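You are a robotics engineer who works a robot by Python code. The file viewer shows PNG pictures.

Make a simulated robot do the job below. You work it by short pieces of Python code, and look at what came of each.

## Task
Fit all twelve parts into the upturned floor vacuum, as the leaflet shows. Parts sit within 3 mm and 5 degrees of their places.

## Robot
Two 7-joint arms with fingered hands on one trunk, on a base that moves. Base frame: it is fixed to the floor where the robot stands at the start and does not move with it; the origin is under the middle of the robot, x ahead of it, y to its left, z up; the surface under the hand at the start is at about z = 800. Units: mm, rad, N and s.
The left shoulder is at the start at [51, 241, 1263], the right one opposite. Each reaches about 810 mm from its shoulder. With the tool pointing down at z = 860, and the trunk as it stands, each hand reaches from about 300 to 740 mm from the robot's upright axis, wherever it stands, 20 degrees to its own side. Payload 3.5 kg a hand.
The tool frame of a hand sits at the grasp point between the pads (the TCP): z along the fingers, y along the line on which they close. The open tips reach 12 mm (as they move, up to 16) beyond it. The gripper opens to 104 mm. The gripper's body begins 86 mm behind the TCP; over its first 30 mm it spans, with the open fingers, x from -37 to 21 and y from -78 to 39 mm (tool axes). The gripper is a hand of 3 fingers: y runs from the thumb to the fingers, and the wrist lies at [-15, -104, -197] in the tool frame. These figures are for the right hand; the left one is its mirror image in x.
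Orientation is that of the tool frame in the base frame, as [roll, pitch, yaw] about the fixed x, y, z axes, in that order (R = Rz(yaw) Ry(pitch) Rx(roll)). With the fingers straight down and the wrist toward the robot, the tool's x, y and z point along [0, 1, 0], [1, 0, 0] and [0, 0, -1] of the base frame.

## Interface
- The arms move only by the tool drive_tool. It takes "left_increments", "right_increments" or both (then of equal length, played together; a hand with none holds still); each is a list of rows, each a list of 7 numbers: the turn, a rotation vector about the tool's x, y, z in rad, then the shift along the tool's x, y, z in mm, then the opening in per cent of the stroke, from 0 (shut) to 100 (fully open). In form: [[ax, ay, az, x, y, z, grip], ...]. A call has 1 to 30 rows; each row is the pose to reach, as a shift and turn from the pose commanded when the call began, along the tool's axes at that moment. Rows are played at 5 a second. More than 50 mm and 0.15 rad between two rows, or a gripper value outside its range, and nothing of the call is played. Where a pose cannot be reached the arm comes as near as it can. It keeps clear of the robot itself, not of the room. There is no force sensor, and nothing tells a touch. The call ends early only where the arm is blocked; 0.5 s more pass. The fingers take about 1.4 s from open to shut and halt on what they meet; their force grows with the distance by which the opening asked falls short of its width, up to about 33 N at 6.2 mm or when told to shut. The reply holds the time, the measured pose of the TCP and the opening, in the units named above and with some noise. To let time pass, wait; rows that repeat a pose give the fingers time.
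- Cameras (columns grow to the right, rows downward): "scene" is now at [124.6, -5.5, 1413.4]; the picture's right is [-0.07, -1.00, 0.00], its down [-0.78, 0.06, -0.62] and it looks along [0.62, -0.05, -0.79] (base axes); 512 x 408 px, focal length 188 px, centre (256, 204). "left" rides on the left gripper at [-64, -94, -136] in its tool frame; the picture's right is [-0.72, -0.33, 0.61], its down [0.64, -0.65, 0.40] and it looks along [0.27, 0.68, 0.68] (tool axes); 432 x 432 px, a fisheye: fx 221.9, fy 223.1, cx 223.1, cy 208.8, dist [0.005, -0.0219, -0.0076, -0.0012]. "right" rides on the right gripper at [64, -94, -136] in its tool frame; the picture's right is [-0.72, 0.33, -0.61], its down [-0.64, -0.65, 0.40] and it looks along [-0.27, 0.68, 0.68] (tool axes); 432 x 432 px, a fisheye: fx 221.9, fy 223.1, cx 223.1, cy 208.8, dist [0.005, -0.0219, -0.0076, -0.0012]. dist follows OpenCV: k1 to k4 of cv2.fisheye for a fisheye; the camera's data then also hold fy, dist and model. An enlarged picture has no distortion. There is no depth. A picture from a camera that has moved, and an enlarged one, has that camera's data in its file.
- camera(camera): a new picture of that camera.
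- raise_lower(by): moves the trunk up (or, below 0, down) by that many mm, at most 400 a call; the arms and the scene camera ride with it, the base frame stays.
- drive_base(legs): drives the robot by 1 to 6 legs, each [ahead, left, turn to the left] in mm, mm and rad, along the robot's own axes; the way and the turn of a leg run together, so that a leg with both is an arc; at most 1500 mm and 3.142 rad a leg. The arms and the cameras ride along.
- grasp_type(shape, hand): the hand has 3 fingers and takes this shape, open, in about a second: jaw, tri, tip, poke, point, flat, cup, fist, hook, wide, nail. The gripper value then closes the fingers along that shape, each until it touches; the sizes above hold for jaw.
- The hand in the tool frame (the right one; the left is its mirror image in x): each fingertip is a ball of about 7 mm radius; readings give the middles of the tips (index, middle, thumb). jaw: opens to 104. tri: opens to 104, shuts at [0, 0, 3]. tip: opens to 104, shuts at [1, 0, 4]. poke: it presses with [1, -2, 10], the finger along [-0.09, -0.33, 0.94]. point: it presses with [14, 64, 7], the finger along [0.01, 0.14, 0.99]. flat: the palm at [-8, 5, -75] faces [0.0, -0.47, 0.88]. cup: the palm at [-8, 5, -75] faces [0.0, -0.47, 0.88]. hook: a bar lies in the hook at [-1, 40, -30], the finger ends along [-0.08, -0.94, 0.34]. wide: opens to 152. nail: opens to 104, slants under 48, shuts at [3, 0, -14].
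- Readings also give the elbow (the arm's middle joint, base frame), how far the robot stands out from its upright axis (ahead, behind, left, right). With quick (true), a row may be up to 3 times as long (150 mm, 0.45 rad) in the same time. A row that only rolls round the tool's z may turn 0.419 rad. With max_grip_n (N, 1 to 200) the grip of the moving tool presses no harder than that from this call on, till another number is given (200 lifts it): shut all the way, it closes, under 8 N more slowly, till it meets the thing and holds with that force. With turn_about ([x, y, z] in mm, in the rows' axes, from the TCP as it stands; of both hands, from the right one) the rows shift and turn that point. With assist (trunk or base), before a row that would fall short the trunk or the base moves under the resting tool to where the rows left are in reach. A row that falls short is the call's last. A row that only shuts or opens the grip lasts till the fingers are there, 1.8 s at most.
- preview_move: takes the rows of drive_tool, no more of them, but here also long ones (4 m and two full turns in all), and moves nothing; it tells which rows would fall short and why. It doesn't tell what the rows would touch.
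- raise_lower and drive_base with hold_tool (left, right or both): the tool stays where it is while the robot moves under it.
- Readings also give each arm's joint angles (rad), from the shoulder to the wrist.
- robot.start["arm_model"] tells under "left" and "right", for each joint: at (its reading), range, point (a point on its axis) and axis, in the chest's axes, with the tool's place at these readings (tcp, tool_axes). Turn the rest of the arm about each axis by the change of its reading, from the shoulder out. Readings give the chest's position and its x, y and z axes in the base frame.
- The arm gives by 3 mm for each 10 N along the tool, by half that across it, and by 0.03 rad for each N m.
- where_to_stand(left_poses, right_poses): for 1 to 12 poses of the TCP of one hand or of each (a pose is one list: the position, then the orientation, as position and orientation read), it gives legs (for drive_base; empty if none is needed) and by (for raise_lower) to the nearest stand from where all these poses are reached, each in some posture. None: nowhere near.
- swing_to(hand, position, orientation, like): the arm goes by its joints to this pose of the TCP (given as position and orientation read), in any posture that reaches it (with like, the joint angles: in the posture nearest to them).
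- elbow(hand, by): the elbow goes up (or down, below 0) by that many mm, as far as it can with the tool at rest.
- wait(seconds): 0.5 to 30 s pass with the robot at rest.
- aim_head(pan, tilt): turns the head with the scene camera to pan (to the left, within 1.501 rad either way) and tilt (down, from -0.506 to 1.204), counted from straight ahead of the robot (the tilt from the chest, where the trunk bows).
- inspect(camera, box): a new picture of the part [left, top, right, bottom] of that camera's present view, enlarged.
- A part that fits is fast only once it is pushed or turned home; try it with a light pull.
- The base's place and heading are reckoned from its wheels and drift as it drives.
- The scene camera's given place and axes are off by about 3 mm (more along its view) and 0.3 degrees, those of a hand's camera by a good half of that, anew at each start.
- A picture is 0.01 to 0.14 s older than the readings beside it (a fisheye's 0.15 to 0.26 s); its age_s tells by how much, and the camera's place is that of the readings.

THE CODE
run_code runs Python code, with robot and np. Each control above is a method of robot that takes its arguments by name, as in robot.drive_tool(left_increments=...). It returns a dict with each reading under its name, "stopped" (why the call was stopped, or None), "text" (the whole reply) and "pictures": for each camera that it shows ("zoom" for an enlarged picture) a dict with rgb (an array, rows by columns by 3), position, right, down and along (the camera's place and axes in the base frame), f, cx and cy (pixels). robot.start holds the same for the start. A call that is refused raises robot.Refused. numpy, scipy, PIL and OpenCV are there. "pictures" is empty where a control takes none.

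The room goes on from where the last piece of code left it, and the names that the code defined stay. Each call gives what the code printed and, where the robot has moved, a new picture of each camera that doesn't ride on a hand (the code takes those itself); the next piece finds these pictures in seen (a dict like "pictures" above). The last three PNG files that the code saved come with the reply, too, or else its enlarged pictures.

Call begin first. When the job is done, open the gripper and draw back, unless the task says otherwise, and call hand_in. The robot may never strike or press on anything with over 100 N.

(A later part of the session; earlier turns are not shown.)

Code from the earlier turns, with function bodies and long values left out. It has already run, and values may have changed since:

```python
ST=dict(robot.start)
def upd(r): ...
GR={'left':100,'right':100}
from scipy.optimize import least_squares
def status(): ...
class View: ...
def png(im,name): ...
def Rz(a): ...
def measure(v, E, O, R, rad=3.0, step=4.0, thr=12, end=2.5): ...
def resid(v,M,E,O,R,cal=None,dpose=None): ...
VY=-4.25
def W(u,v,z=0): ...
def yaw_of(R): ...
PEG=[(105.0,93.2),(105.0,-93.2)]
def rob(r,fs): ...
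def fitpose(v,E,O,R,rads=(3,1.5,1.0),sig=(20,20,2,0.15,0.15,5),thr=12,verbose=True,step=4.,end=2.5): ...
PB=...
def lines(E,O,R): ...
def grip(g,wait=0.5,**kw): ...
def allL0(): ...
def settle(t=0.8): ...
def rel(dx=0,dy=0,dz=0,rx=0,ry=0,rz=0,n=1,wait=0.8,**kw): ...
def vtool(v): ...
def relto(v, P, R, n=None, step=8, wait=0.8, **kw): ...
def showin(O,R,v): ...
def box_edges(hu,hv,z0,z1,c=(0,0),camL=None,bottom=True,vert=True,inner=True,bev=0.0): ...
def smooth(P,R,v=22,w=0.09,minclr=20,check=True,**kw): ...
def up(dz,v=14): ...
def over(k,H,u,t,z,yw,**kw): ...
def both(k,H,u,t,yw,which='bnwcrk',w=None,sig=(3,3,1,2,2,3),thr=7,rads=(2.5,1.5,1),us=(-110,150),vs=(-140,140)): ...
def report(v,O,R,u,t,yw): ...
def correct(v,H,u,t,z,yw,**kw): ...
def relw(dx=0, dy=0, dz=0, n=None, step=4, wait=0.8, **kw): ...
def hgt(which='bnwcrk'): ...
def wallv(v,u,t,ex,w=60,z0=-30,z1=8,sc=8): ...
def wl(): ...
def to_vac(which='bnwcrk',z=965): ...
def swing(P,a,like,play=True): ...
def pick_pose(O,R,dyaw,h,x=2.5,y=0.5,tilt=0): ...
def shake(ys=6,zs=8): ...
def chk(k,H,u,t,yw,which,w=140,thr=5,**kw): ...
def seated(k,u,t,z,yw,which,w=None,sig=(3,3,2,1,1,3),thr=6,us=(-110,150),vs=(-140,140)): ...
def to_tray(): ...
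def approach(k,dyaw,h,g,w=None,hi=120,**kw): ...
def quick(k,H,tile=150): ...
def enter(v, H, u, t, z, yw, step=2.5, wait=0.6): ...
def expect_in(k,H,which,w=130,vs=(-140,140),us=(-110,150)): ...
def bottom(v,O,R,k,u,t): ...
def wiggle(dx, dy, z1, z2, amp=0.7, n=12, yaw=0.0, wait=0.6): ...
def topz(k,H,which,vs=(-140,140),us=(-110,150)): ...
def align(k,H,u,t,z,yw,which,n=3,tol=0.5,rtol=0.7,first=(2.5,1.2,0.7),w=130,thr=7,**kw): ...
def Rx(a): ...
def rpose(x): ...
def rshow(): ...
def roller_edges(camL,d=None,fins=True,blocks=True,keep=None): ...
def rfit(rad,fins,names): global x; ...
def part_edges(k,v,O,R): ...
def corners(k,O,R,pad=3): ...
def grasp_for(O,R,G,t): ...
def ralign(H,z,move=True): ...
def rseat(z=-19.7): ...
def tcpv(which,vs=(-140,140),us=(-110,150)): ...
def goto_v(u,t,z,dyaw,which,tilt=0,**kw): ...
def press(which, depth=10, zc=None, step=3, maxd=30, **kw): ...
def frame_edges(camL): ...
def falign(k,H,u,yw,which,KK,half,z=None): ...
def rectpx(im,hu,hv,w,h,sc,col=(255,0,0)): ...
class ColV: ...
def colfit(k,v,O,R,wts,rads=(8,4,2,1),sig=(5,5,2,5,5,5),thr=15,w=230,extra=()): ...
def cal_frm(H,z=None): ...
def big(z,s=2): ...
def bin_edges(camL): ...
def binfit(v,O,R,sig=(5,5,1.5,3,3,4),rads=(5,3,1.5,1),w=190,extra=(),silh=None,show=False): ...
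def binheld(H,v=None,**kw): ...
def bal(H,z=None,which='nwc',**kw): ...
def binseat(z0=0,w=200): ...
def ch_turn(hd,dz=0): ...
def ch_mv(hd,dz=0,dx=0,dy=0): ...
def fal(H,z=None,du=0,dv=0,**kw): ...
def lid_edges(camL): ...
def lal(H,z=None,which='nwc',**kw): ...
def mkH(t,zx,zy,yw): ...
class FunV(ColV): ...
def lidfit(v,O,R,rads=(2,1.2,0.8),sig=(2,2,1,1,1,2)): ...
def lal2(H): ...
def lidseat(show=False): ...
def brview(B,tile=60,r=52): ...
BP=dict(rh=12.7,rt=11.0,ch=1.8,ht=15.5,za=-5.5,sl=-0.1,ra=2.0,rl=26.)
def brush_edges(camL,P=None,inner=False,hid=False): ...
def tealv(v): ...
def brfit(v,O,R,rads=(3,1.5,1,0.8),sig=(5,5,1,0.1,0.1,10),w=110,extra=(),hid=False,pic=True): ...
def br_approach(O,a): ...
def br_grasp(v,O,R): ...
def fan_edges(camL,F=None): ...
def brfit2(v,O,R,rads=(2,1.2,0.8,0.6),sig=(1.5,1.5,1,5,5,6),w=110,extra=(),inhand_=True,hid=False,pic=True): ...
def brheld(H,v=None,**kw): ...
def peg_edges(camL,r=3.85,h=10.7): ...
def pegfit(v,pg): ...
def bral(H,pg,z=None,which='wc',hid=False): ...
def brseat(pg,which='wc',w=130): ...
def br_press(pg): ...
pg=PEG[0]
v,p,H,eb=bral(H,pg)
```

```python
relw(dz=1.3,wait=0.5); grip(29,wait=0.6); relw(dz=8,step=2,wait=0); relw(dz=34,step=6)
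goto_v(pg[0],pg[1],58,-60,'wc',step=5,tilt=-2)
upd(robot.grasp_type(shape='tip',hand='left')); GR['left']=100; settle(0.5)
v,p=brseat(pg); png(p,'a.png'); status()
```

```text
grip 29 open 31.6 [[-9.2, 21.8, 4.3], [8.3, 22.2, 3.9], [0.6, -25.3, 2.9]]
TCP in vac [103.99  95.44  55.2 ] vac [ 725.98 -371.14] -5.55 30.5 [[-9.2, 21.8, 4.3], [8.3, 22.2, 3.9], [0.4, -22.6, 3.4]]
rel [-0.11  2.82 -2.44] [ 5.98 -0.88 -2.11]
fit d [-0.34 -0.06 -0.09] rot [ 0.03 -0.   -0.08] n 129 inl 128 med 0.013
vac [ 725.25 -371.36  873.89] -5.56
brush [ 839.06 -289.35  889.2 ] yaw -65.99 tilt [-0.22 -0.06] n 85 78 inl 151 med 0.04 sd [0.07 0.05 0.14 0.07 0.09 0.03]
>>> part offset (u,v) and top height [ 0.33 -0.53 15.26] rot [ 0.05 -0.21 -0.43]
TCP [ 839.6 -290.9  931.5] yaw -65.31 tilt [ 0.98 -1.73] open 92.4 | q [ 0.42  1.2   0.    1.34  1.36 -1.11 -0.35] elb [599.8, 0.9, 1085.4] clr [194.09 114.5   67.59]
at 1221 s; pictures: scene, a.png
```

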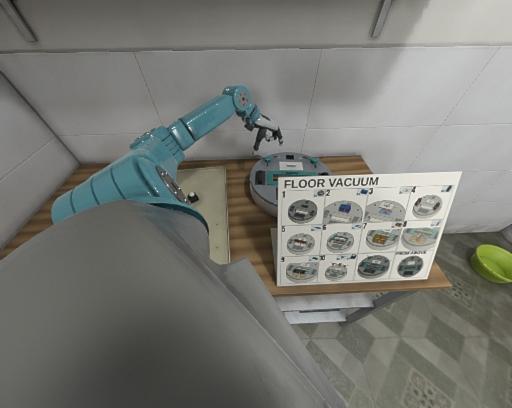

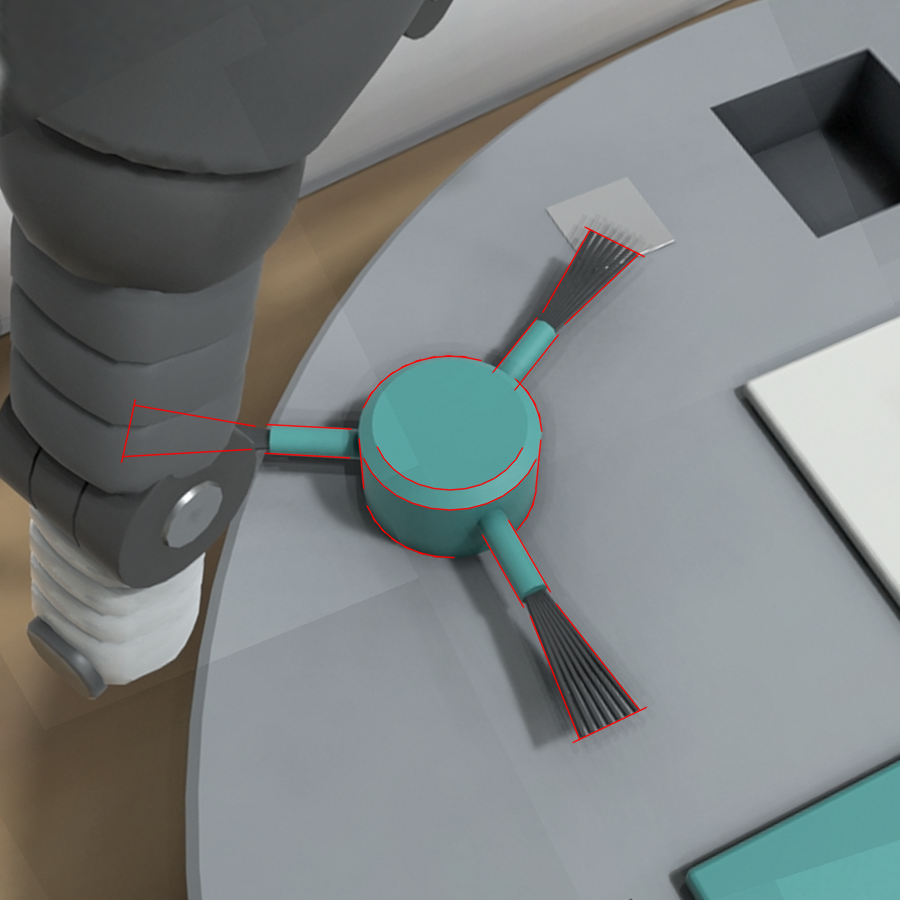

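```python
br_press(pg)
```

```text
grip 2 open 0.5 [[-1.1, 8.0, 4.7], [9.4, -5.0, -48.0], [-0.3, -9.3, 2.9]]
TCP in vac [105.63  93.04  58.21] vac [ 725.24 -371.46] -5.56 0.5 [[-1.1, 8.0, 4.7], [9.4, -5.0, -48.0], [-0.3, -9.3, 2.9]]
rel [-0.56 -1.34 25.17] [-0.   -0.18  0.26]
TCP in vac [104.71  93.13  33.48] vac [ 726.55 -371.7 ] -5.47 0.5 [[-1.1, 8.0, 4.7], [9.4, -5.0, -48.0], [-0.3, -9.3, 2.9]]
cmd 27.5 TCP in vac [104.82  92.93  26.93] vac [ 725.86 -372.05] -5.53 0.0 [[-1.1, 8.0, 4.7], [9.4, -5.0, -48.0], [0.1, -9.2, 2.7]]
cmd 24.5 TCP in vac [104.51  93.    26.61] vac [ 725.56 -372.08] -5.62 5.0 [[-1.8, 8.8, 3.4], [8.7, -4.4, -48.7], [0.2, -9.8, 2.9]]
cmd 21.5 TCP in vac [103.89  94.15  26.02] vac [ 725.89 -372.12] -5.51 5.1 [[-1.6, 3.7, 1.2], [8.3, -3.2, -53.6], [-0.3, -8.9, 2.0]]
cmd 18.5 TCP in vac [104.15  94.29  25.96] vac [ 725.93 -372.06] -5.51 5.2 [[-1.6, 3.7, 1.2], [8.3, -3.2, -53.6], [-0.3, -8.9, 2.0]]
cmd 17.3 TCP in vac [104.18  94.28  25.92] vac [ 725.57 -372.92] -5.52 5.2 [[-1.6, 3.7, 1.2], [8.3, -3.2, -53.6], [-0.3, -8.9, 2.0]]
grip 100 open 97.7 [[-0.3, 57.5, 1.7], [8.3, -4.5, -46.7], [-0.2, -59.3, 2.5]]
fit d [ 0.06 -0.89 -0.29] rot [-0.02 -0.01  0.04] n 129 inl 128 med 0.02
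vac [ 725.31 -372.26  873.69] -5.52
brush [ 839.09 -289.86  889.46] yaw -65.99 tilt [-0.14  0.07] n 85 80 inl 154 med 0.041 sd [0.07 0.06 0.15 0.07 0.09 0.03]
>>> part offset (u,v) and top height [ 0.34 -0.24 15.78] rot [-0.04 -0.14 -0.47]
TCP [ 838.6 -290.5  932. ] yaw -65.65 tilt [ 0.67 -1.62] open 97.7 | q [ 0.43  1.19  0.    1.33  1.37 -1.12 -0.36] elb [600.7, 0.2, 1084.7] clr [192.47 115.72  69.76]
at 1249 s; pictures: scene, a.png
```

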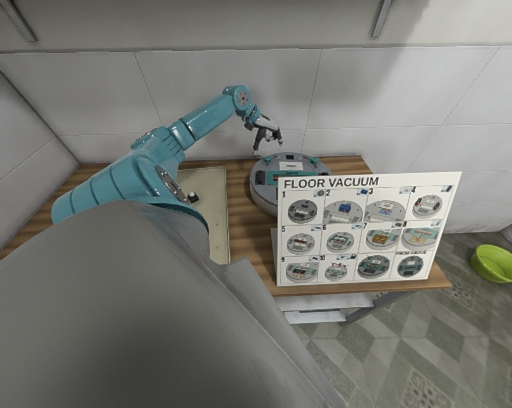

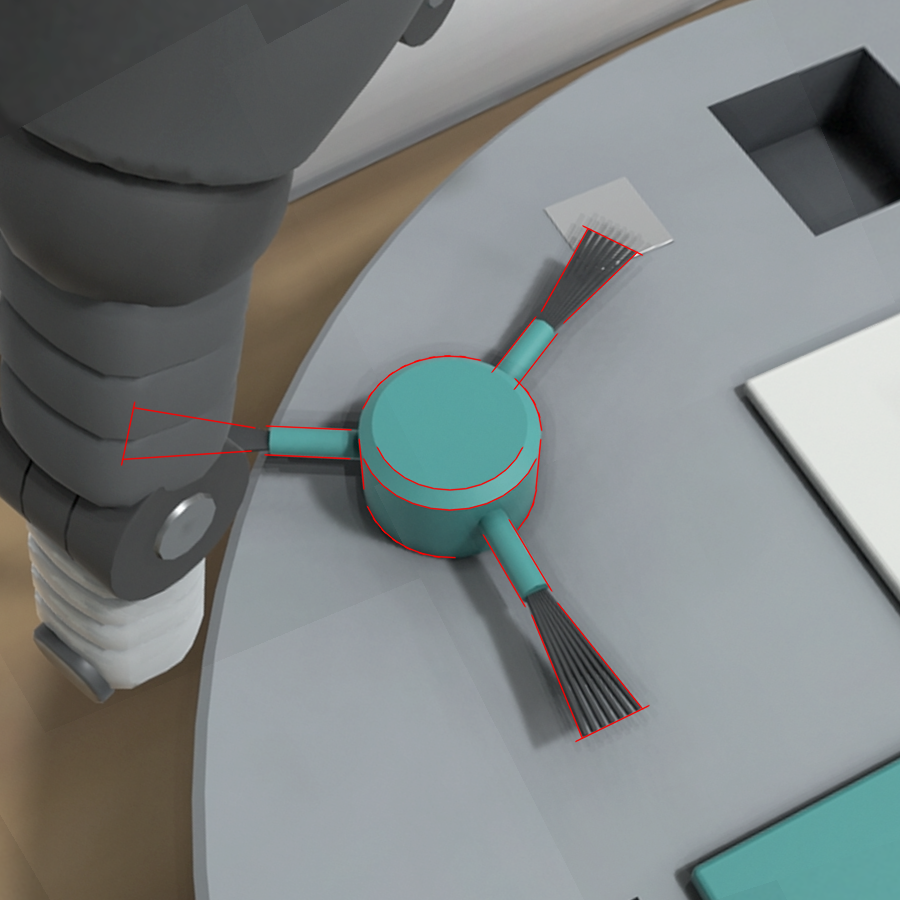

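```python
def br_pull(pg):
    upd(robot.grasp_type(shape='tri',hand='left')); GR['left']=100; grip(33)
    v,_=tcpv('wc'); Ov,Rv=v.vac; O=Ov+Rv@[*pg,BP['ht']]; R=Rv@Rz(-60)
    relto(v,*pick_pose(O,R,0,10,x=0,y=1.5,tilt=-1.5),step=5)
    v,_=tcpv('wc'); Ov,Rv=v.vac; O=Ov+Rv@[*pg,BP['ht']]; R=Rv@Rz(-60)
    P,Rt=pick_pose(O,R,0,0.3,x=0,y=1.5,tilt=-1.5); relto(v,P,Rt,step=2); H=(Rt.T@(O-P),Rt.T@R)
    grip(10,wait=1.0,max_grip_n=7)
    v,p,H,eb=bral(H,pg); relw(dz=2.0,step=1,wait=0.8)
    v,p,H,eb=bral(H,pg); png(p,'a.png'); relw(dz=-2.0,step=1,wait=0.5); grip(30); relw(dz=8,step=2,wait=0); relw(dz=34,step=6); grip(100)
    v,p=brseat(pg); png(p,'b.png')
br_pull(pg)
```

```text
grip 33 open 33.5 [[-10.3, 24.9, 4.2], [9.0, 24.0, 3.3], [0.2, -25.0, 3.1]]
TCP in vac [104.93  93.34  58.29] vac [ 725.3  -372.25] -5.52 33.5 [[-10.3, 24.9, 4.2], [9.0, 24.0, 3.3], [0.2, -25.0, 3.1]]
rel [ 0.06 -2.65 32.61] [ 0.38  0.15 -0.15]
TCP in vac [104.03  94.3   26.58] vac [ 726.37 -371.83] -5.51 33.5 [[-10.3, 24.9, 4.2], [9.0, 24.0, 3.3], [0.2, -25.0, 3.1]]
rel [ 0.28 -0.33 10.66] [-0.12 -0.14 -0.17]
grip 10 open 20.7 [[-8.9, 17.4, 3.9], [9.5, 16.9, 3.3], [-0.2, -17.7, 3.3]]
fit d [ 1.07 -0.15  0.42] rot [ 0.05 -0.06  0.03] n 127 inl 126 med 0.022
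vac [ 726.38 -372.41  874.4 ] -5.49
brush [ 840.1  -289.9   890.38] yaw -65.92 tilt [0.15 0.35] n 37 60 inl 92 med 0.039 sd [0.07 0.05 0.11 0.11 0.13 0.05]
in hand [ 0.57  2.24 -0.06] z-axis [0.29 1.47] x-axis yaw 90.56
  hole in hand [ 0.5   1.84 15.6 ] 20.7 [[-8.9, 17.4, 3.9], [9.5, 16.9, 3.3], [-0.2, -17.7, 3.3]]
>>> part offset (u,v) and top height [ 0.32 -0.17 15.79] rot [-0.42  0.17 -0.43]
    hole [ 0.27 -0.29  0.13] TCP z 15.860835761529529
fit d [-2.28 -0.18 -1.44] rot [-0.04  0.07 -0.11] n 126 inl 126 med 0.025
vac [ 724.1  -372.59  872.55] -5.6
brush [ 837.97 -290.19  888.39] yaw -66.07 tilt [0.3  0.64] n 37 60 inl 93 med 0.041 sd [0.07 0.05 0.11 0.11 0.13 0.06]
in hand [0.42 2.29 0.56] z-axis [0.4  1.32] x-axis yaw 90.58
  hole in hand [ 0.31  1.93 16.21] 19.4 [[-7.6, 17.3, 4.2], [7.8, 16.4, 4.9], [-0.3, -17.0, 2.7]]
>>> part offset (u,v) and top height [ 0.27 -0.1  16.05] rot [-0.61  0.17 -0.47]
    hole [ 0.23 -0.27  0.39] TCP z 16.332153405074337
grip 30 open 30.3 [[-8.3, 23.2, 3.4], [7.5, 22.3, 4.0], [0.5, -22.0, 3.5]]
grip 100 open 97.6 [[-9.2, 57.3, 3.0], [7.9, 59.3, 4.1], [-0.3, -59.3, 1.7]]
fit d [ 1.95  0.43 -1.38] rot [-0.01  0.09  0.02] n 125 inl 125 med 0.023
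vac [ 726.04 -372.17  872.61] -5.58
brush [ 840.   -289.92  888.1 ] yaw -66.04 tilt [0.06 0.14] n 85 82 inl 152 med 0.045 sd [0.07 0.06 0.15 0.07 0.09 0.03]
>>> part offset (u,v) and top height [ 0.4  -0.27 15.68] rot [-0.13 -0.04 -0.46]
at 1278 s; pictures: scene, a.png, b.png
```

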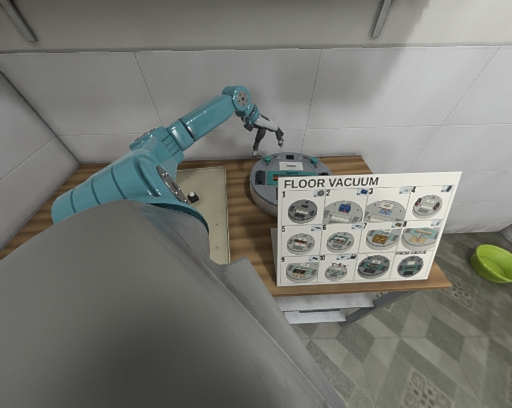

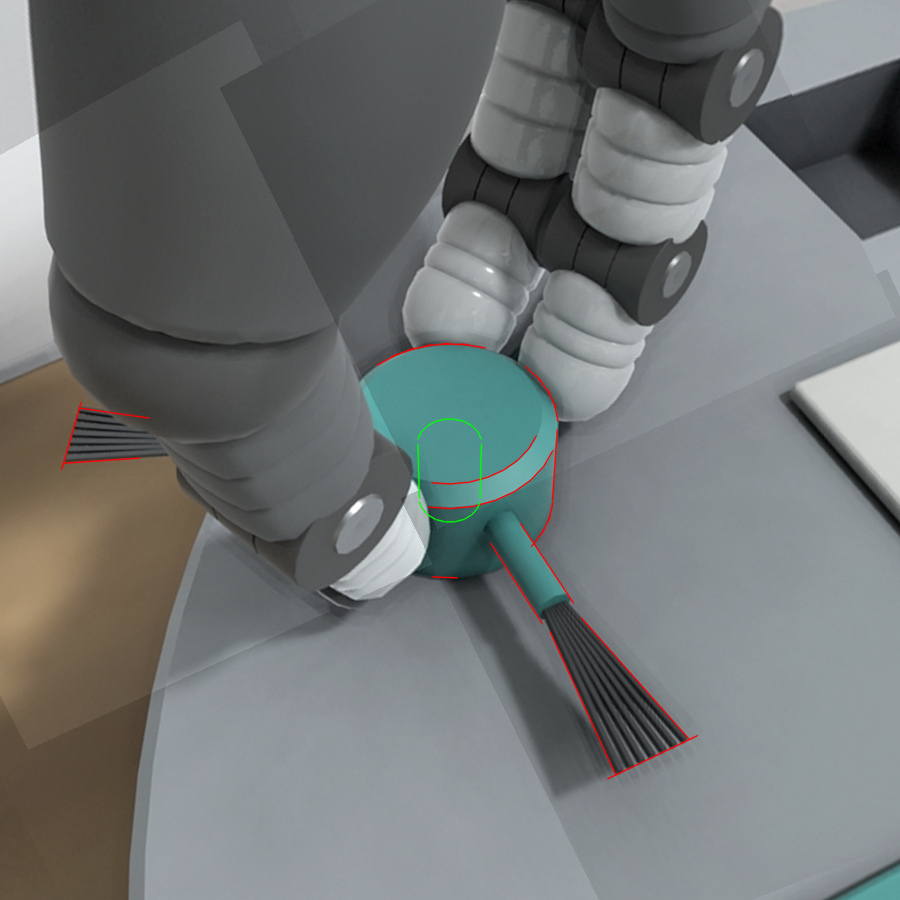

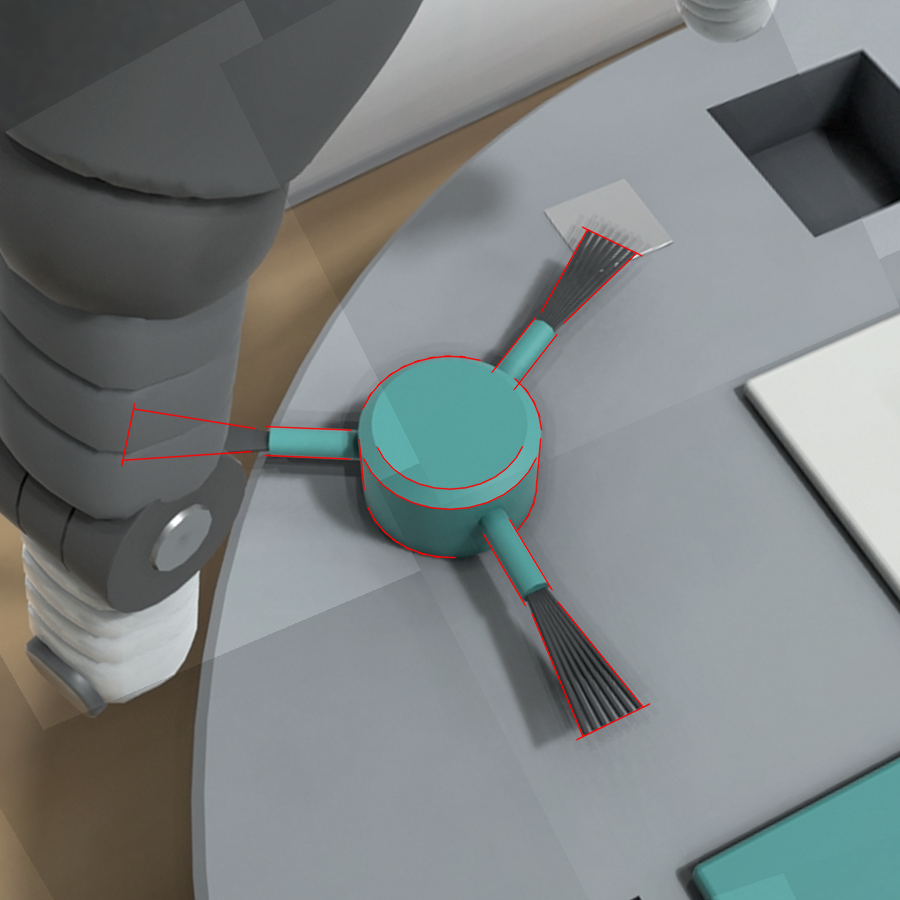

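```python
up(20); grip(40); pg=PEG[1]
smooth(W(*pg,75),VY-60); smooth(W(*pg,55),VY-60); settle()
br_pull(pg); status()
```

```text
TCP [ 838.2 -287.7  950.7] yaw -65.48 tilt [ 0.7  -1.54] open 97.6 | q [ 0.45  1.22  0.01  1.35  1.37 -1.16 -0.34] elb [600.2, 2.5, 1095.2] clr [194.36 134.73  70.52]
grip 40 open 41.4 [[-9.6, 27.9, 3.6], [8.8, 27.7, 4.9], [0.9, -29.6, 3.5]]
TCP [ 821.6 -475.1  949.3] yaw -65.53 tilt [ 0.06 -0.14] open 41.4 | q [ 1.18  0.74 -0.43  0.93  0.94 -1.23 -0.27] elb [600.4, -176.5, 1086.8] clr [ 70.71 134.53  87.16]
TCP [ 821.3 -474.7  928.6] yaw -65.53 tilt [0.02 0.36] open 41.4 | q [ 1.15  0.72 -0.43  0.89  0.94 -1.19 -0.29] elb [602.0, -175.6, 1080.7] clr [ 66.9  113.4   86.54]
grip 33 open 34.7 [[-8.2, 25.0, 3.6], [9.0, 23.5, 3.8], [-0.4, -25.7, 3.1]]
TCP in vac [105.39 -91.61  54.96] vac [ 726.29 -374.56] -5.6 34.7 [[-8.2, 25.0, 3.6], [9.0, 23.5, 3.8], [-0.4, -25.7, 3.1]]
rel [-1.27 -0.45 29.34] [-1.76 -0.26  0.04]
TCP in vac [103.79 -91.9   26.08] vac [ 726.97 -374.2 ] -5.4 34.7 [[-8.2, 25.0, 3.6], [9.0, 23.5, 3.8], [-0.4, -25.7, 3.1]]
rel [ 0.47 -0.05 10.16] [0.08 0.43 0.03]
grip 10 open 21.6 [[-9.1, 16.8, 4.2], [8.9, 16.1, 2.6], [-0.6, -17.1, 2.6]]
fit d [ 0.18 -1.36 -0.82] rot [-0.   -0.01  0.03] n 77 inl 77 med 0.021
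vac [ 726.23 -373.53  873.16] -5.55
brush [ 822.01 -476.59  889.17] yaw -65.57 tilt [0.15 0.29] n 37 55 inl 88 med 0.034 sd [0.07 0.06 0.11 0.11 0.14 0.06]
in hand [ 0.08  2.47 -0.44] z-axis [0.6  1.07] x-axis yaw 90.11
  hole in hand [-0.08  2.17 15.21] 21.6 [[-9.1, 16.8, 4.2], [8.9, 16.1, 2.6], [-0.6, -17.1, 2.6]]
>>> part offset (u,v) and top height [ 0.31 -0.11 16.  ] rot [-0.31  0.13 -0.01]
    hole [ 0.27 -0.19  0.34] TCP z 15.511684980886912
fit d [-0.28  0.24 -0.56] rot [ 0.01 -0.01  0.08] n 77 inl 77 med 0.019
vac [ 725.95 -373.29  873.42] -5.48
brush [ 821.81 -476.17  889.52] yaw -65.5 tilt [0.2  0.38] n 37 56 inl 86 med 0.036 sd [0.07 0.05 0.11 0.12 0.13 0.06]
in hand [-0.03  2.23  0.43] z-axis [0.7  1.02] x-axis yaw 90.08
  hole in hand [-0.22  1.95 16.09] 20.5 [[-9.1, 16.8, 4.2], [9.0, 16.9, 3.8], [-0.6, -17.1, 2.6]]
>>> part offset (u,v) and top height [ 0.25 -0.05 16.09] rot [-0.41  0.18 -0.02]
    hole [ 0.21 -0.17  0.44] TCP z 16.48494322211036
grip 30 open 28.7 [[-9.3, 21.7, 4.1], [9.4, 22.1, 3.8], [0.2, -22.5, 2.8]]
grip 100 open 97.6 [[-9.1, 56.5, 3.9], [8.4, 59.5, 3.9], [0.3, -60.2, 1.2]]
fit d [-0.07  0.78 -0.  ] rot [ 0.02 -0.03 -0.07] n 84 inl 81 med 0.014
vac [ 725.87 -372.51  873.98] -5.54
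brush [ 821.81 -475.69  889.61] yaw -65.53 tilt [-0.06  0.11] n 85 82 inl 157 med 0.037 sd [0.07 0.05 0.14 0.07 0.08 0.03]
>>> part offset (u,v) and top height [ 0.47 -0.22 15.61] rot [-0.13 -0.04  0.02]
TCP [ 822.1 -475.9  931.1] yaw -65.48 tilt [ 0.82 -1.11] open 97.6 | q [ 1.12  0.73 -0.4   0.95  0.94 -1.18 -0.27] elb [597.9, -171.0, 1074.2] clr [ 71.1  115.49  88.15]
at 1315 s; pictures: scene, a.png, b.png
```

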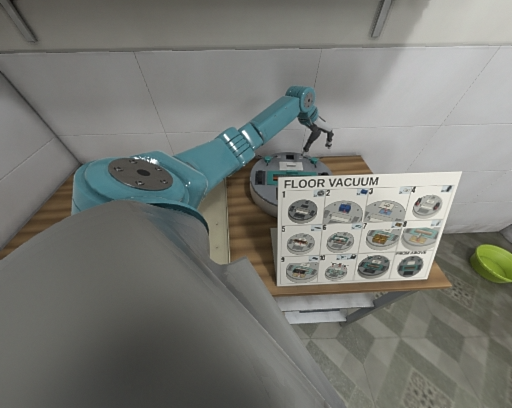

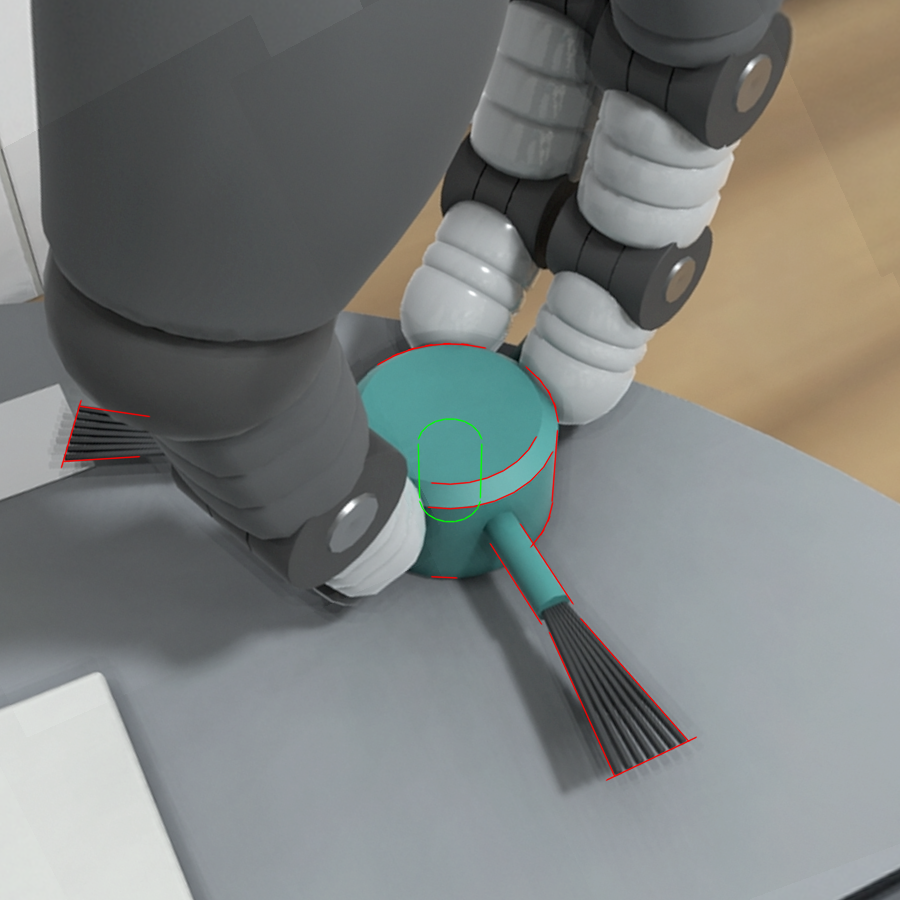

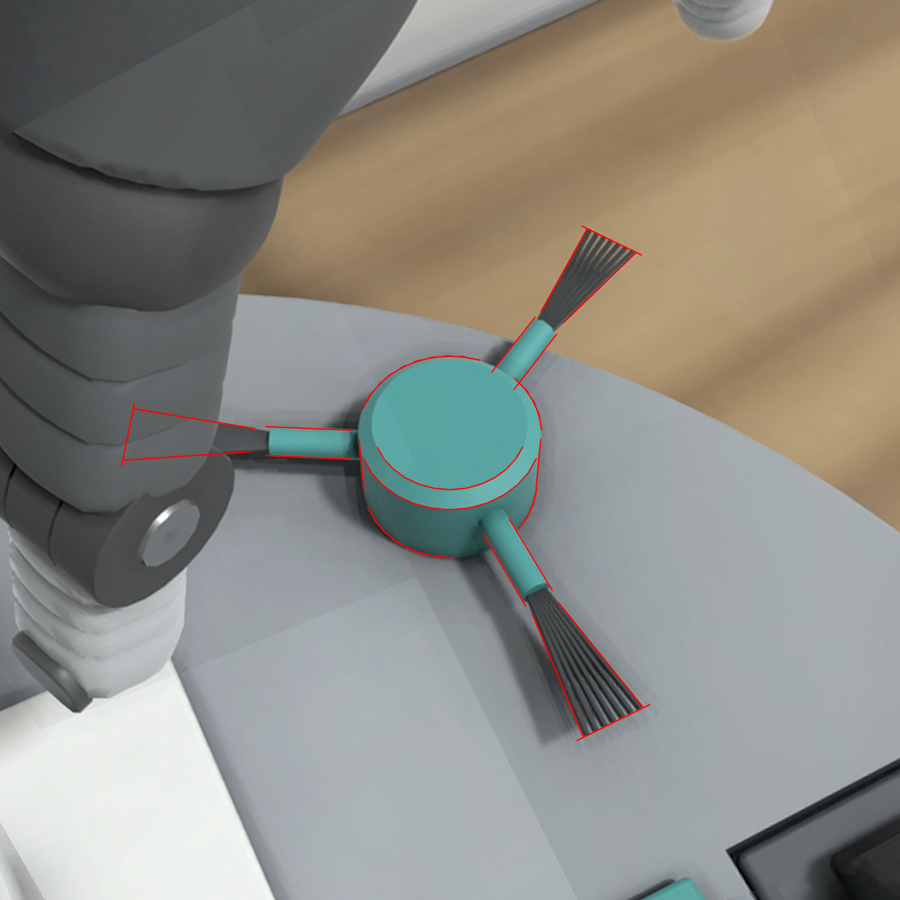

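```python
up(30); grip(45)
smooth([760,-330,965],-65); to_tray()
O=np.array(PB['cas'][:3]); R=Rz(PB['cas'][3])
def casview(O): return View(O+np.array([[x,y,z] for x in(-24,24) for y in(-24,24) for z in(-18,18)]),tile=65)
grip(100)
smooth([O[0],O[1],940],-10,v=30); smooth([O[0]-15,O[1]+20,875],-10); settle()
c1=casview(O); png(c1.persp(O,80,900,gamma=0.55,lines=[(lines(part_edges('cas',c1,O,R),O,R),(255,0,0))]),'a.png')
smooth([O[0]+5,O[1]-5,875],-55); settle()
c2=casview(O); png(c2.persp(O,80,900,gamma=0.55,lines=[(lines(part_edges('cas',c2,O,R),O,R),(255,0,0))]),'b.png')
```

```text
TCP [ 821.9 -476.4  962.6] yaw -65.43 tilt [ 0.95 -1.11] open 97.6 | q [ 1.17  0.75 -0.41  0.97  0.93 -1.24 -0.25] elb [604.3, -172.6, 1089.0] clr [ 73.49 145.91  87.45]
grip 45 open 46.9 [[-9.1, 29.5, 3.7], [8.3, 31.7, 4.9], [-0.1, -30.8, 3.3]]
TCP [ 759.9 -329.2  963.7] yaw -65.36 tilt [ 0.04 -0.08] open 46.9 | q [ 0.36  1.28 -0.01  1.71  1.28 -1.16  0.04] elb [596.8, 12.7, 1105.1] clr [122.94 150.18 147.08]
TCP [ 698.7 -199.4  966.6] yaw -49.89 tilt [-0.28 -0.28] open 46.9 | q [-0.35  0.89  0.93  2.19  1.08 -1.5   0.19] elb [509.9, 93.6, 1021.6] clr [111.05 151.82 198.99]
base [82.6, -150.0, -0.442] None
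TCP [619.6 158.4 965.6] yaw -15.34 tilt [-0.15 -0.43] open 46.9 | q [-0.35  0.89  0.93  2.19  1.08 -1.5   0.19] elb [297.0, 291.3, 1023.0] clr [372.08 151.22 260.3 ]
grip 100 open 96.6 [[-8.4, 57.6, 2.5], [7.4, 59.1, 5.0], [0.2, -58.6, 0.6]]
TCP [700.1   2.5 940. ] yaw -9.84 tilt [-0.17  0.2 ] open 96.6 | q [ 0.5   1.09 -0.23  2.05  0.76 -1.45  0.78] elb [432.3, 242.2, 1055.6] clr [220.54 126.5  178.06]
TCP [687.   21.6 874.6] yaw -9.9 tilt [ 0.44 -0.37] open 96.6 | q [ 0.21  1.12 -0.16  2.05  0.66 -1.23  0.83] elb [400.6, 264.4, 1044.3] clr [239.56  60.11 192.46]
TCP [704.9  -3.1 876.2] yaw -55.22 tilt [-0.07  0.2 ] open 96.6 | q [ 0.46  1.12 -0.31  1.72  1.33 -1.04 -0.3 ] elb [428.9, 253.3, 1059.7] clr [302.65  61.68 197.64]
at 1346 s; pictures: scene, a.png, b.png
```

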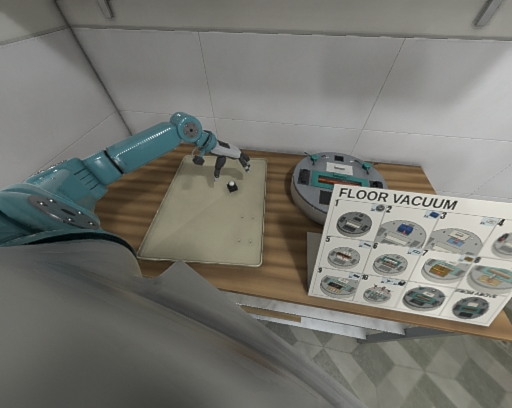

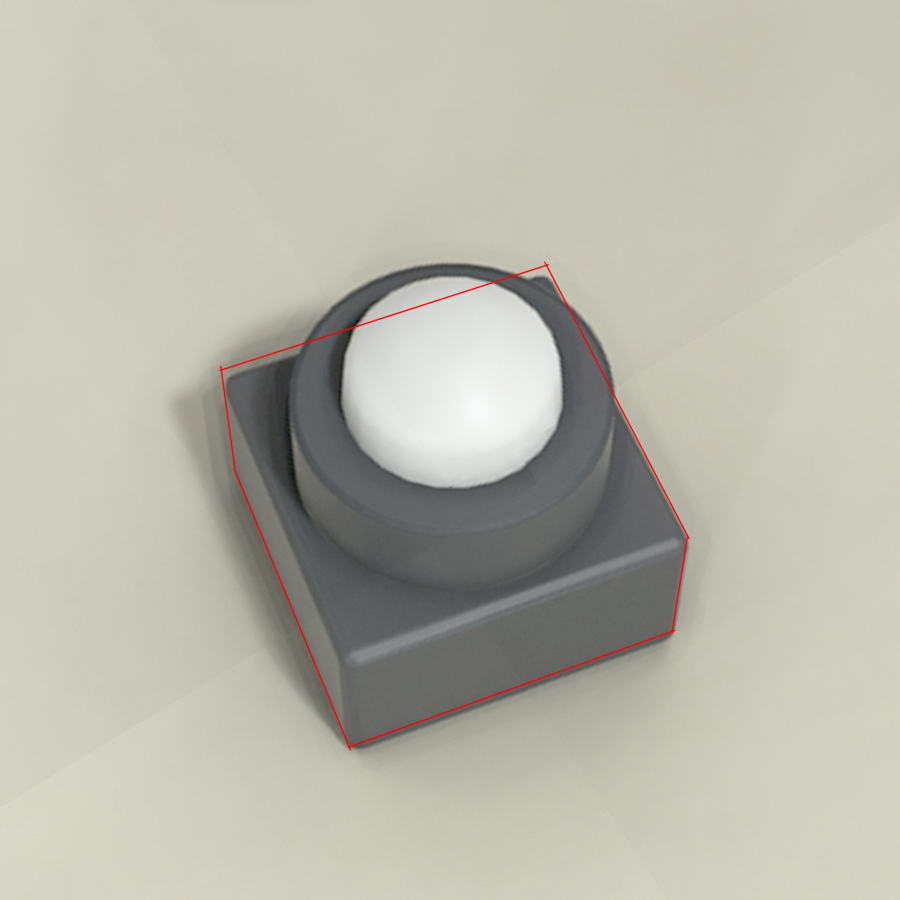

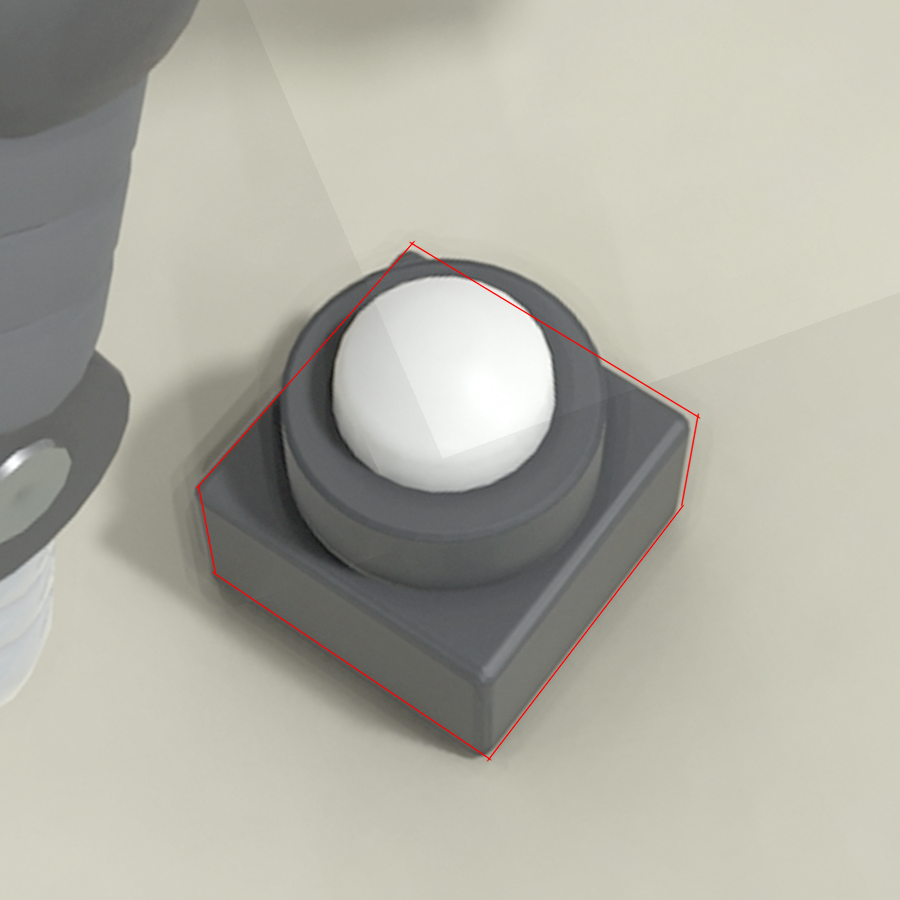

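```python
CP=dict(hb=16.15,hz=17.6,rc=13.7,hc=9.5,rb=9.3,zb=9.5)
def cas_edges(camL,P=None,held_=False,bottom=True):
    P=P or CP; c=np.array(camL,float); az=np.arctan2(c[1],c[0]); E=[]
    def ed(A,B,out,pol):
        n=np.cross(B-A,c-(A+B)/2); n/=np.linalg.norm(n); return (A,B,n if n@out>0 else -n,pol)
    for a,b,n,p in box_edges(P['hb'],P['hb'],-P['hz'],0,camL=c,vert=True,inner=False,bev=0.8,bottom=bottom):
        if a[2]>-1 and b[2]>-1:
            # far top edges: keep the end that the collar does not hide
            if np.linalg.norm(a[:2]-c[:2])>np.linalg.norm(b[:2]-c[:2]): a,b=b,a
            b=a+(b-a)*0.3
        E.append((a,b,n,1))
    for a in az+np.pi+np.arange(-1.3,1.31,0.2):
        da=0.1; r=P['rc']; E.append(ed(np.array([r*np.cos(a-da)/np.cos(da),r*np.sin(a-da)/np.cos(da),P['hc']]),np.array([r*np.cos(a+da)/np.cos(da),r*np.sin(a+da)/np.cos(da),P['hc']]),np.array([np.cos(a),np.sin(a),0]),1))
    C=np.array([0,0,P['zb']]); d=c-C; d/=np.linalg.norm(d); e1=np.cross(d,[0,0,1.]); e1/=np.linalg.norm(e1); e2=np.cross(e1,d)
    for a in np.arange(0.3,2.9,0.25):
        da=0.12; f=lambda t:C+P['rb']/np.cos(da)*(np.cos(t)*e1+np.sin(t)*e2); E.append(ed(f(a-da),f(a+da),f(a)-C,-1))
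    r=np.sqrt(max(P['rb']**2-(P['hc']-P['zb'])**2,1))
    for a in az+np.arange(-1.1,1.11,0.27):
        da=0.13; E.append(ed(np.array([r*np.cos(a-da)/np.cos(da),r*np.sin(a-da)/np.cos(da),P['hc']]),np.array([r*np.cos(a+da)/np.cos(da),r*np.sin(a+da)/np.cos(da),P['hc']]),np.array([np.cos(a),np.sin(a),0]),-1))
    return E
cn=['hb','hz','rc','hc','rb','zb']; CVs=[c1,c2]; cps=np.array([[*O,PB['cas'][3]]]*2,float)
for rad in(2,1.2,0.8,0.6):
    CL=[Rz(p[3]).T@(v.frame()[0]-p[:3]) for v,p in zip(CVs,cps)]
    Ms=[measure(v,cas_edges(cl),p[:3],Rz(p[3]),rad,step=1.5,thr=8,end=2.0) for v,p,cl in zip(CVs,cps,CL)]
    def f(x):
        P=dict(zip(cn,x[:6])); ps=x[6:].reshape(-1,4); out=[0.3*(ps[1]-ps[0])/[0.8,0.8,0.8,0.3],[0.3*(P['hz']-17.4)/0.4]]
        for i,v in enumerate(CVs): out+=[rob(resid(v,Ms[i],cas_edges(CL[i],P),ps[i,:3],Rz(ps[i,3])),0.15),[0.3*(ps[i,2]-P['hz']-805.2)/0.6]]
        return np.concatenate(out)
    s=least_squares(f,np.concatenate([[CP[n] for n in cn],cps.ravel()])); CP.update(zip(cn,map(float,s.x[:6]))); cps=s.x[6:].reshape(-1,4)
    print({k:round(x,2) for k,x in CP.items()},np.median(np.abs(f(s.x))))
print(cps)
for v,p,nm in zip(CVs,cps,'ab'): png(v.persp(p[:3],80,900,gamma=0.55,lines=[(lines(cas_edges(Rz(p[3]).T@(v.frame()[0]-p[:3])),p[:3],Rz(p[3])),(255,0,0))]),nm+'.png')
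```

```text
{'hb': 16.03, 'hz': 17.59, 'rc': 13.9, 'hc': 10.17, 'rb': 9.39, 'zb': 11.32} 0.04064211470373729
{'hb': 16.04, 'hz': 17.55, 'rc': 13.87, 'hc': 10.24, 'rb': 9.42, 'zb': 11.28} 0.03672321106734588
{'hb': 16.04, 'hz': 17.57, 'rc': 13.86, 'hc': 10.25, 'rb': 9.42, 'zb': 11.28} 0.03584991490179555
{'hb': 16.04, 'hz': 17.55, 'rc': 13.86, 'hc': 10.25, 'rb': 9.43, 'zb': 11.27} 0.03283298872606728
[[700.2    1.26 822.56  34.91]
 [700.58   2.07 822.82  34.87]]
at 1346 s; pictures: a.png, b.png
```

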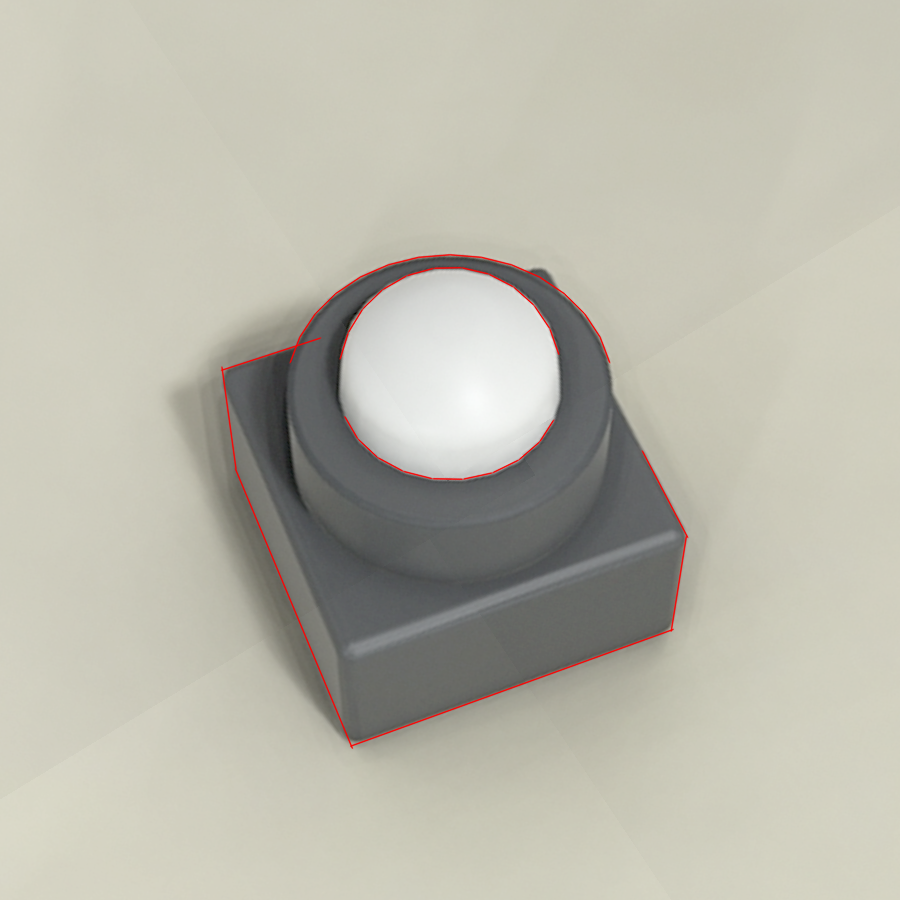

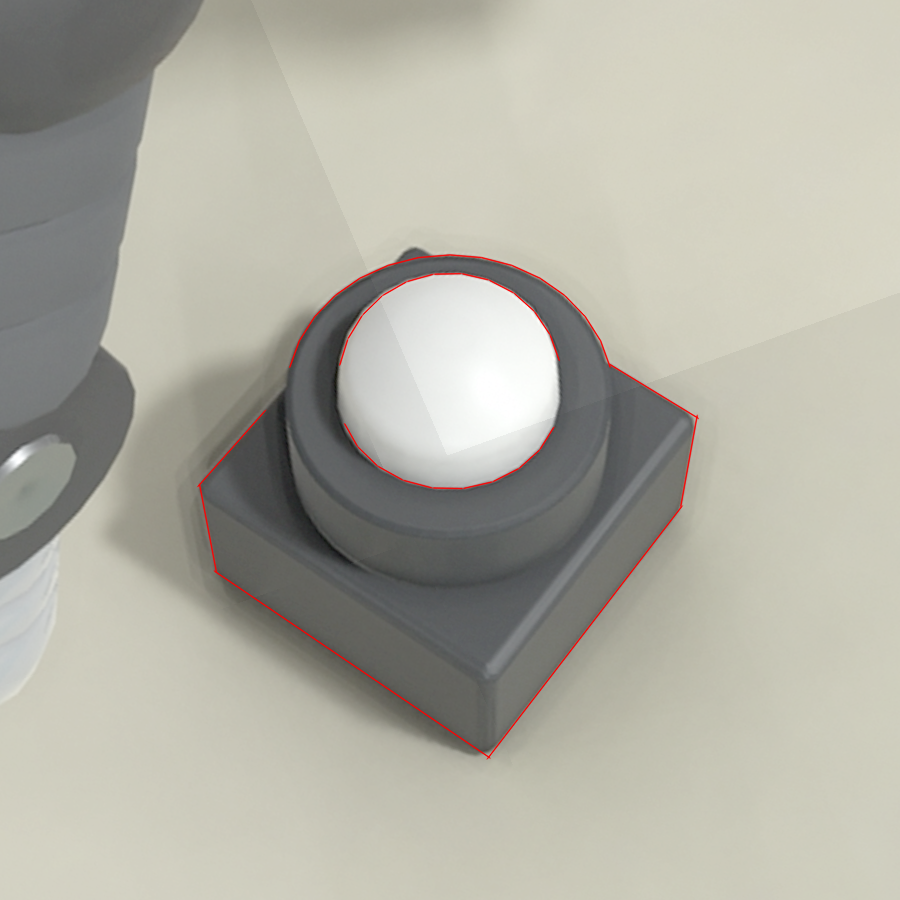

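```python
def casfit(v,O,R,rads=(2,1.2,0.8,0.6),sig=(2,2,1,4,4,5),w=90,extra=(),bottom=True,held_=True):
    for rd in rads:
        E=cas_edges(R.T@(v.frame()[0]-O),bottom=bottom)
        if held_:
            E2=[]
            for a,b,n,p in E:
                m=(a+b)/2
                if m[1]>12 and m[2]<=1: continue           # behind the thumb
                if m[2]>5 and m[1]>6 and m[0]<4: continue
                if a[2]<-10 and b[2]<-10 and abs(a[0]-b[0])<1:  # rear bottom edge: only its right part
                    a,b=(a,b) if a[1]<b[1] else (b,a); b=a+(b-a)*0.55
                E2.append((a,b,n,p))
            E=E2
        O,R=fitpose(v,E,O,R,rads=(rd,),sig=sig,thr=7,step=1.5,end=2.0,verbose=rd==rads[-1])
    print('caster',O,'yaw',round(yaw_of(R),2),'tilt',np.degrees(R[:2,2]))
    return O,R,v.persp(O,w,900,gamma=0.55,lines=[(lines(E,O,R),(255,0,0))]+list(extra))
def casheld(H,v=None,**kw):
    if v is None: v=View()
    p_,Rt=vtool(v); O=p_+Rt@H[0]; v.add(O+np.array([[x,y,z] for x in(-22,22) for y in(-22,22) for z in(-18,18)]),65)
    O,R,p=casfit(v,O,Rt@H[1],**kw); H=showin(O,R,v); print('  bottom in hand',H[0]+H[1]@[0,0,-CP['hz']],ST['left_opening'],ST['left_fingertips']); return v,O,R,p,H
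O=cps[1,:3].copy(); R=Rz(cps[1,3]-90)
grip(38)
P,Rt=pick_pose(O,R,0,26,x=0,y=1.0,tilt=-1.5); relto(c2,P,Rt,step=6); H=(Rt.T@(O-P),Rt.T@R)
v,O,R,p,H=casheld(H,sig=(2,2,0.5,0.1,0.1,2),rads=(3,2,1.2,0.8)); png(p,'a.png')
P,Rt=pick_pose(O,R,0,11,x=0,y=1.0,tilt=-1.5); relto(v,P,Rt,step=3); H=(Rt.T@(O-P),Rt.T@R)
v,O,R,p,H=casheld(H,sig=(2,2,0.5,0.1,0.1,2),rads=(2,1.2,0.8)); png(p,'b.png')
```

```text
grip 38 open 39.3 [[-9.2, 27.1, 4.3], [8.2, 26.8, 3.9], [0.1, -28.1, 2.9]]
rel [-1.07 -7.91 26.98] [-1.61 -0.05 -0.04]
fit d [ 0.12 -0.08 -0.16] rot [0.   0.   0.05] n 65 inl 63 med 0.022
caster [700.89   2.13 822.89] yaw -55.33 tilt [0.03 0.01]
in hand [ 0.08  0.67 25.73] z-axis [-0.02  1.55] x-axis yaw 90.17
  bottom in hand [ 0.08  0.19 43.28] 39.3 [[-9.2, 27.1, 4.3], [8.2, 26.8, 3.9], [0.1, -28.1, 2.9]]
rel [ 0.07 -0.32 14.73] [0.05 0.04 0.17]
fit d [ 0.02 -0.02 -0.02] rot [0.   0.   0.02] n 65 inl 60 med 0.017
caster [701.06   1.1  822.71] yaw -55.37 tilt [0.12 0.12]
in hand [ 0.22  0.99 10.51] z-axis [0.01 1.53] x-axis yaw 90.2
  bottom in hand [ 0.22  0.53 28.05] 39.3 [[-9.2, 27.1, 4.3], [8.2, 26.8, 3.9], [0.1, -28.1, 2.9]]
at 1355 s; pictures: scene, a.png, b.png
```

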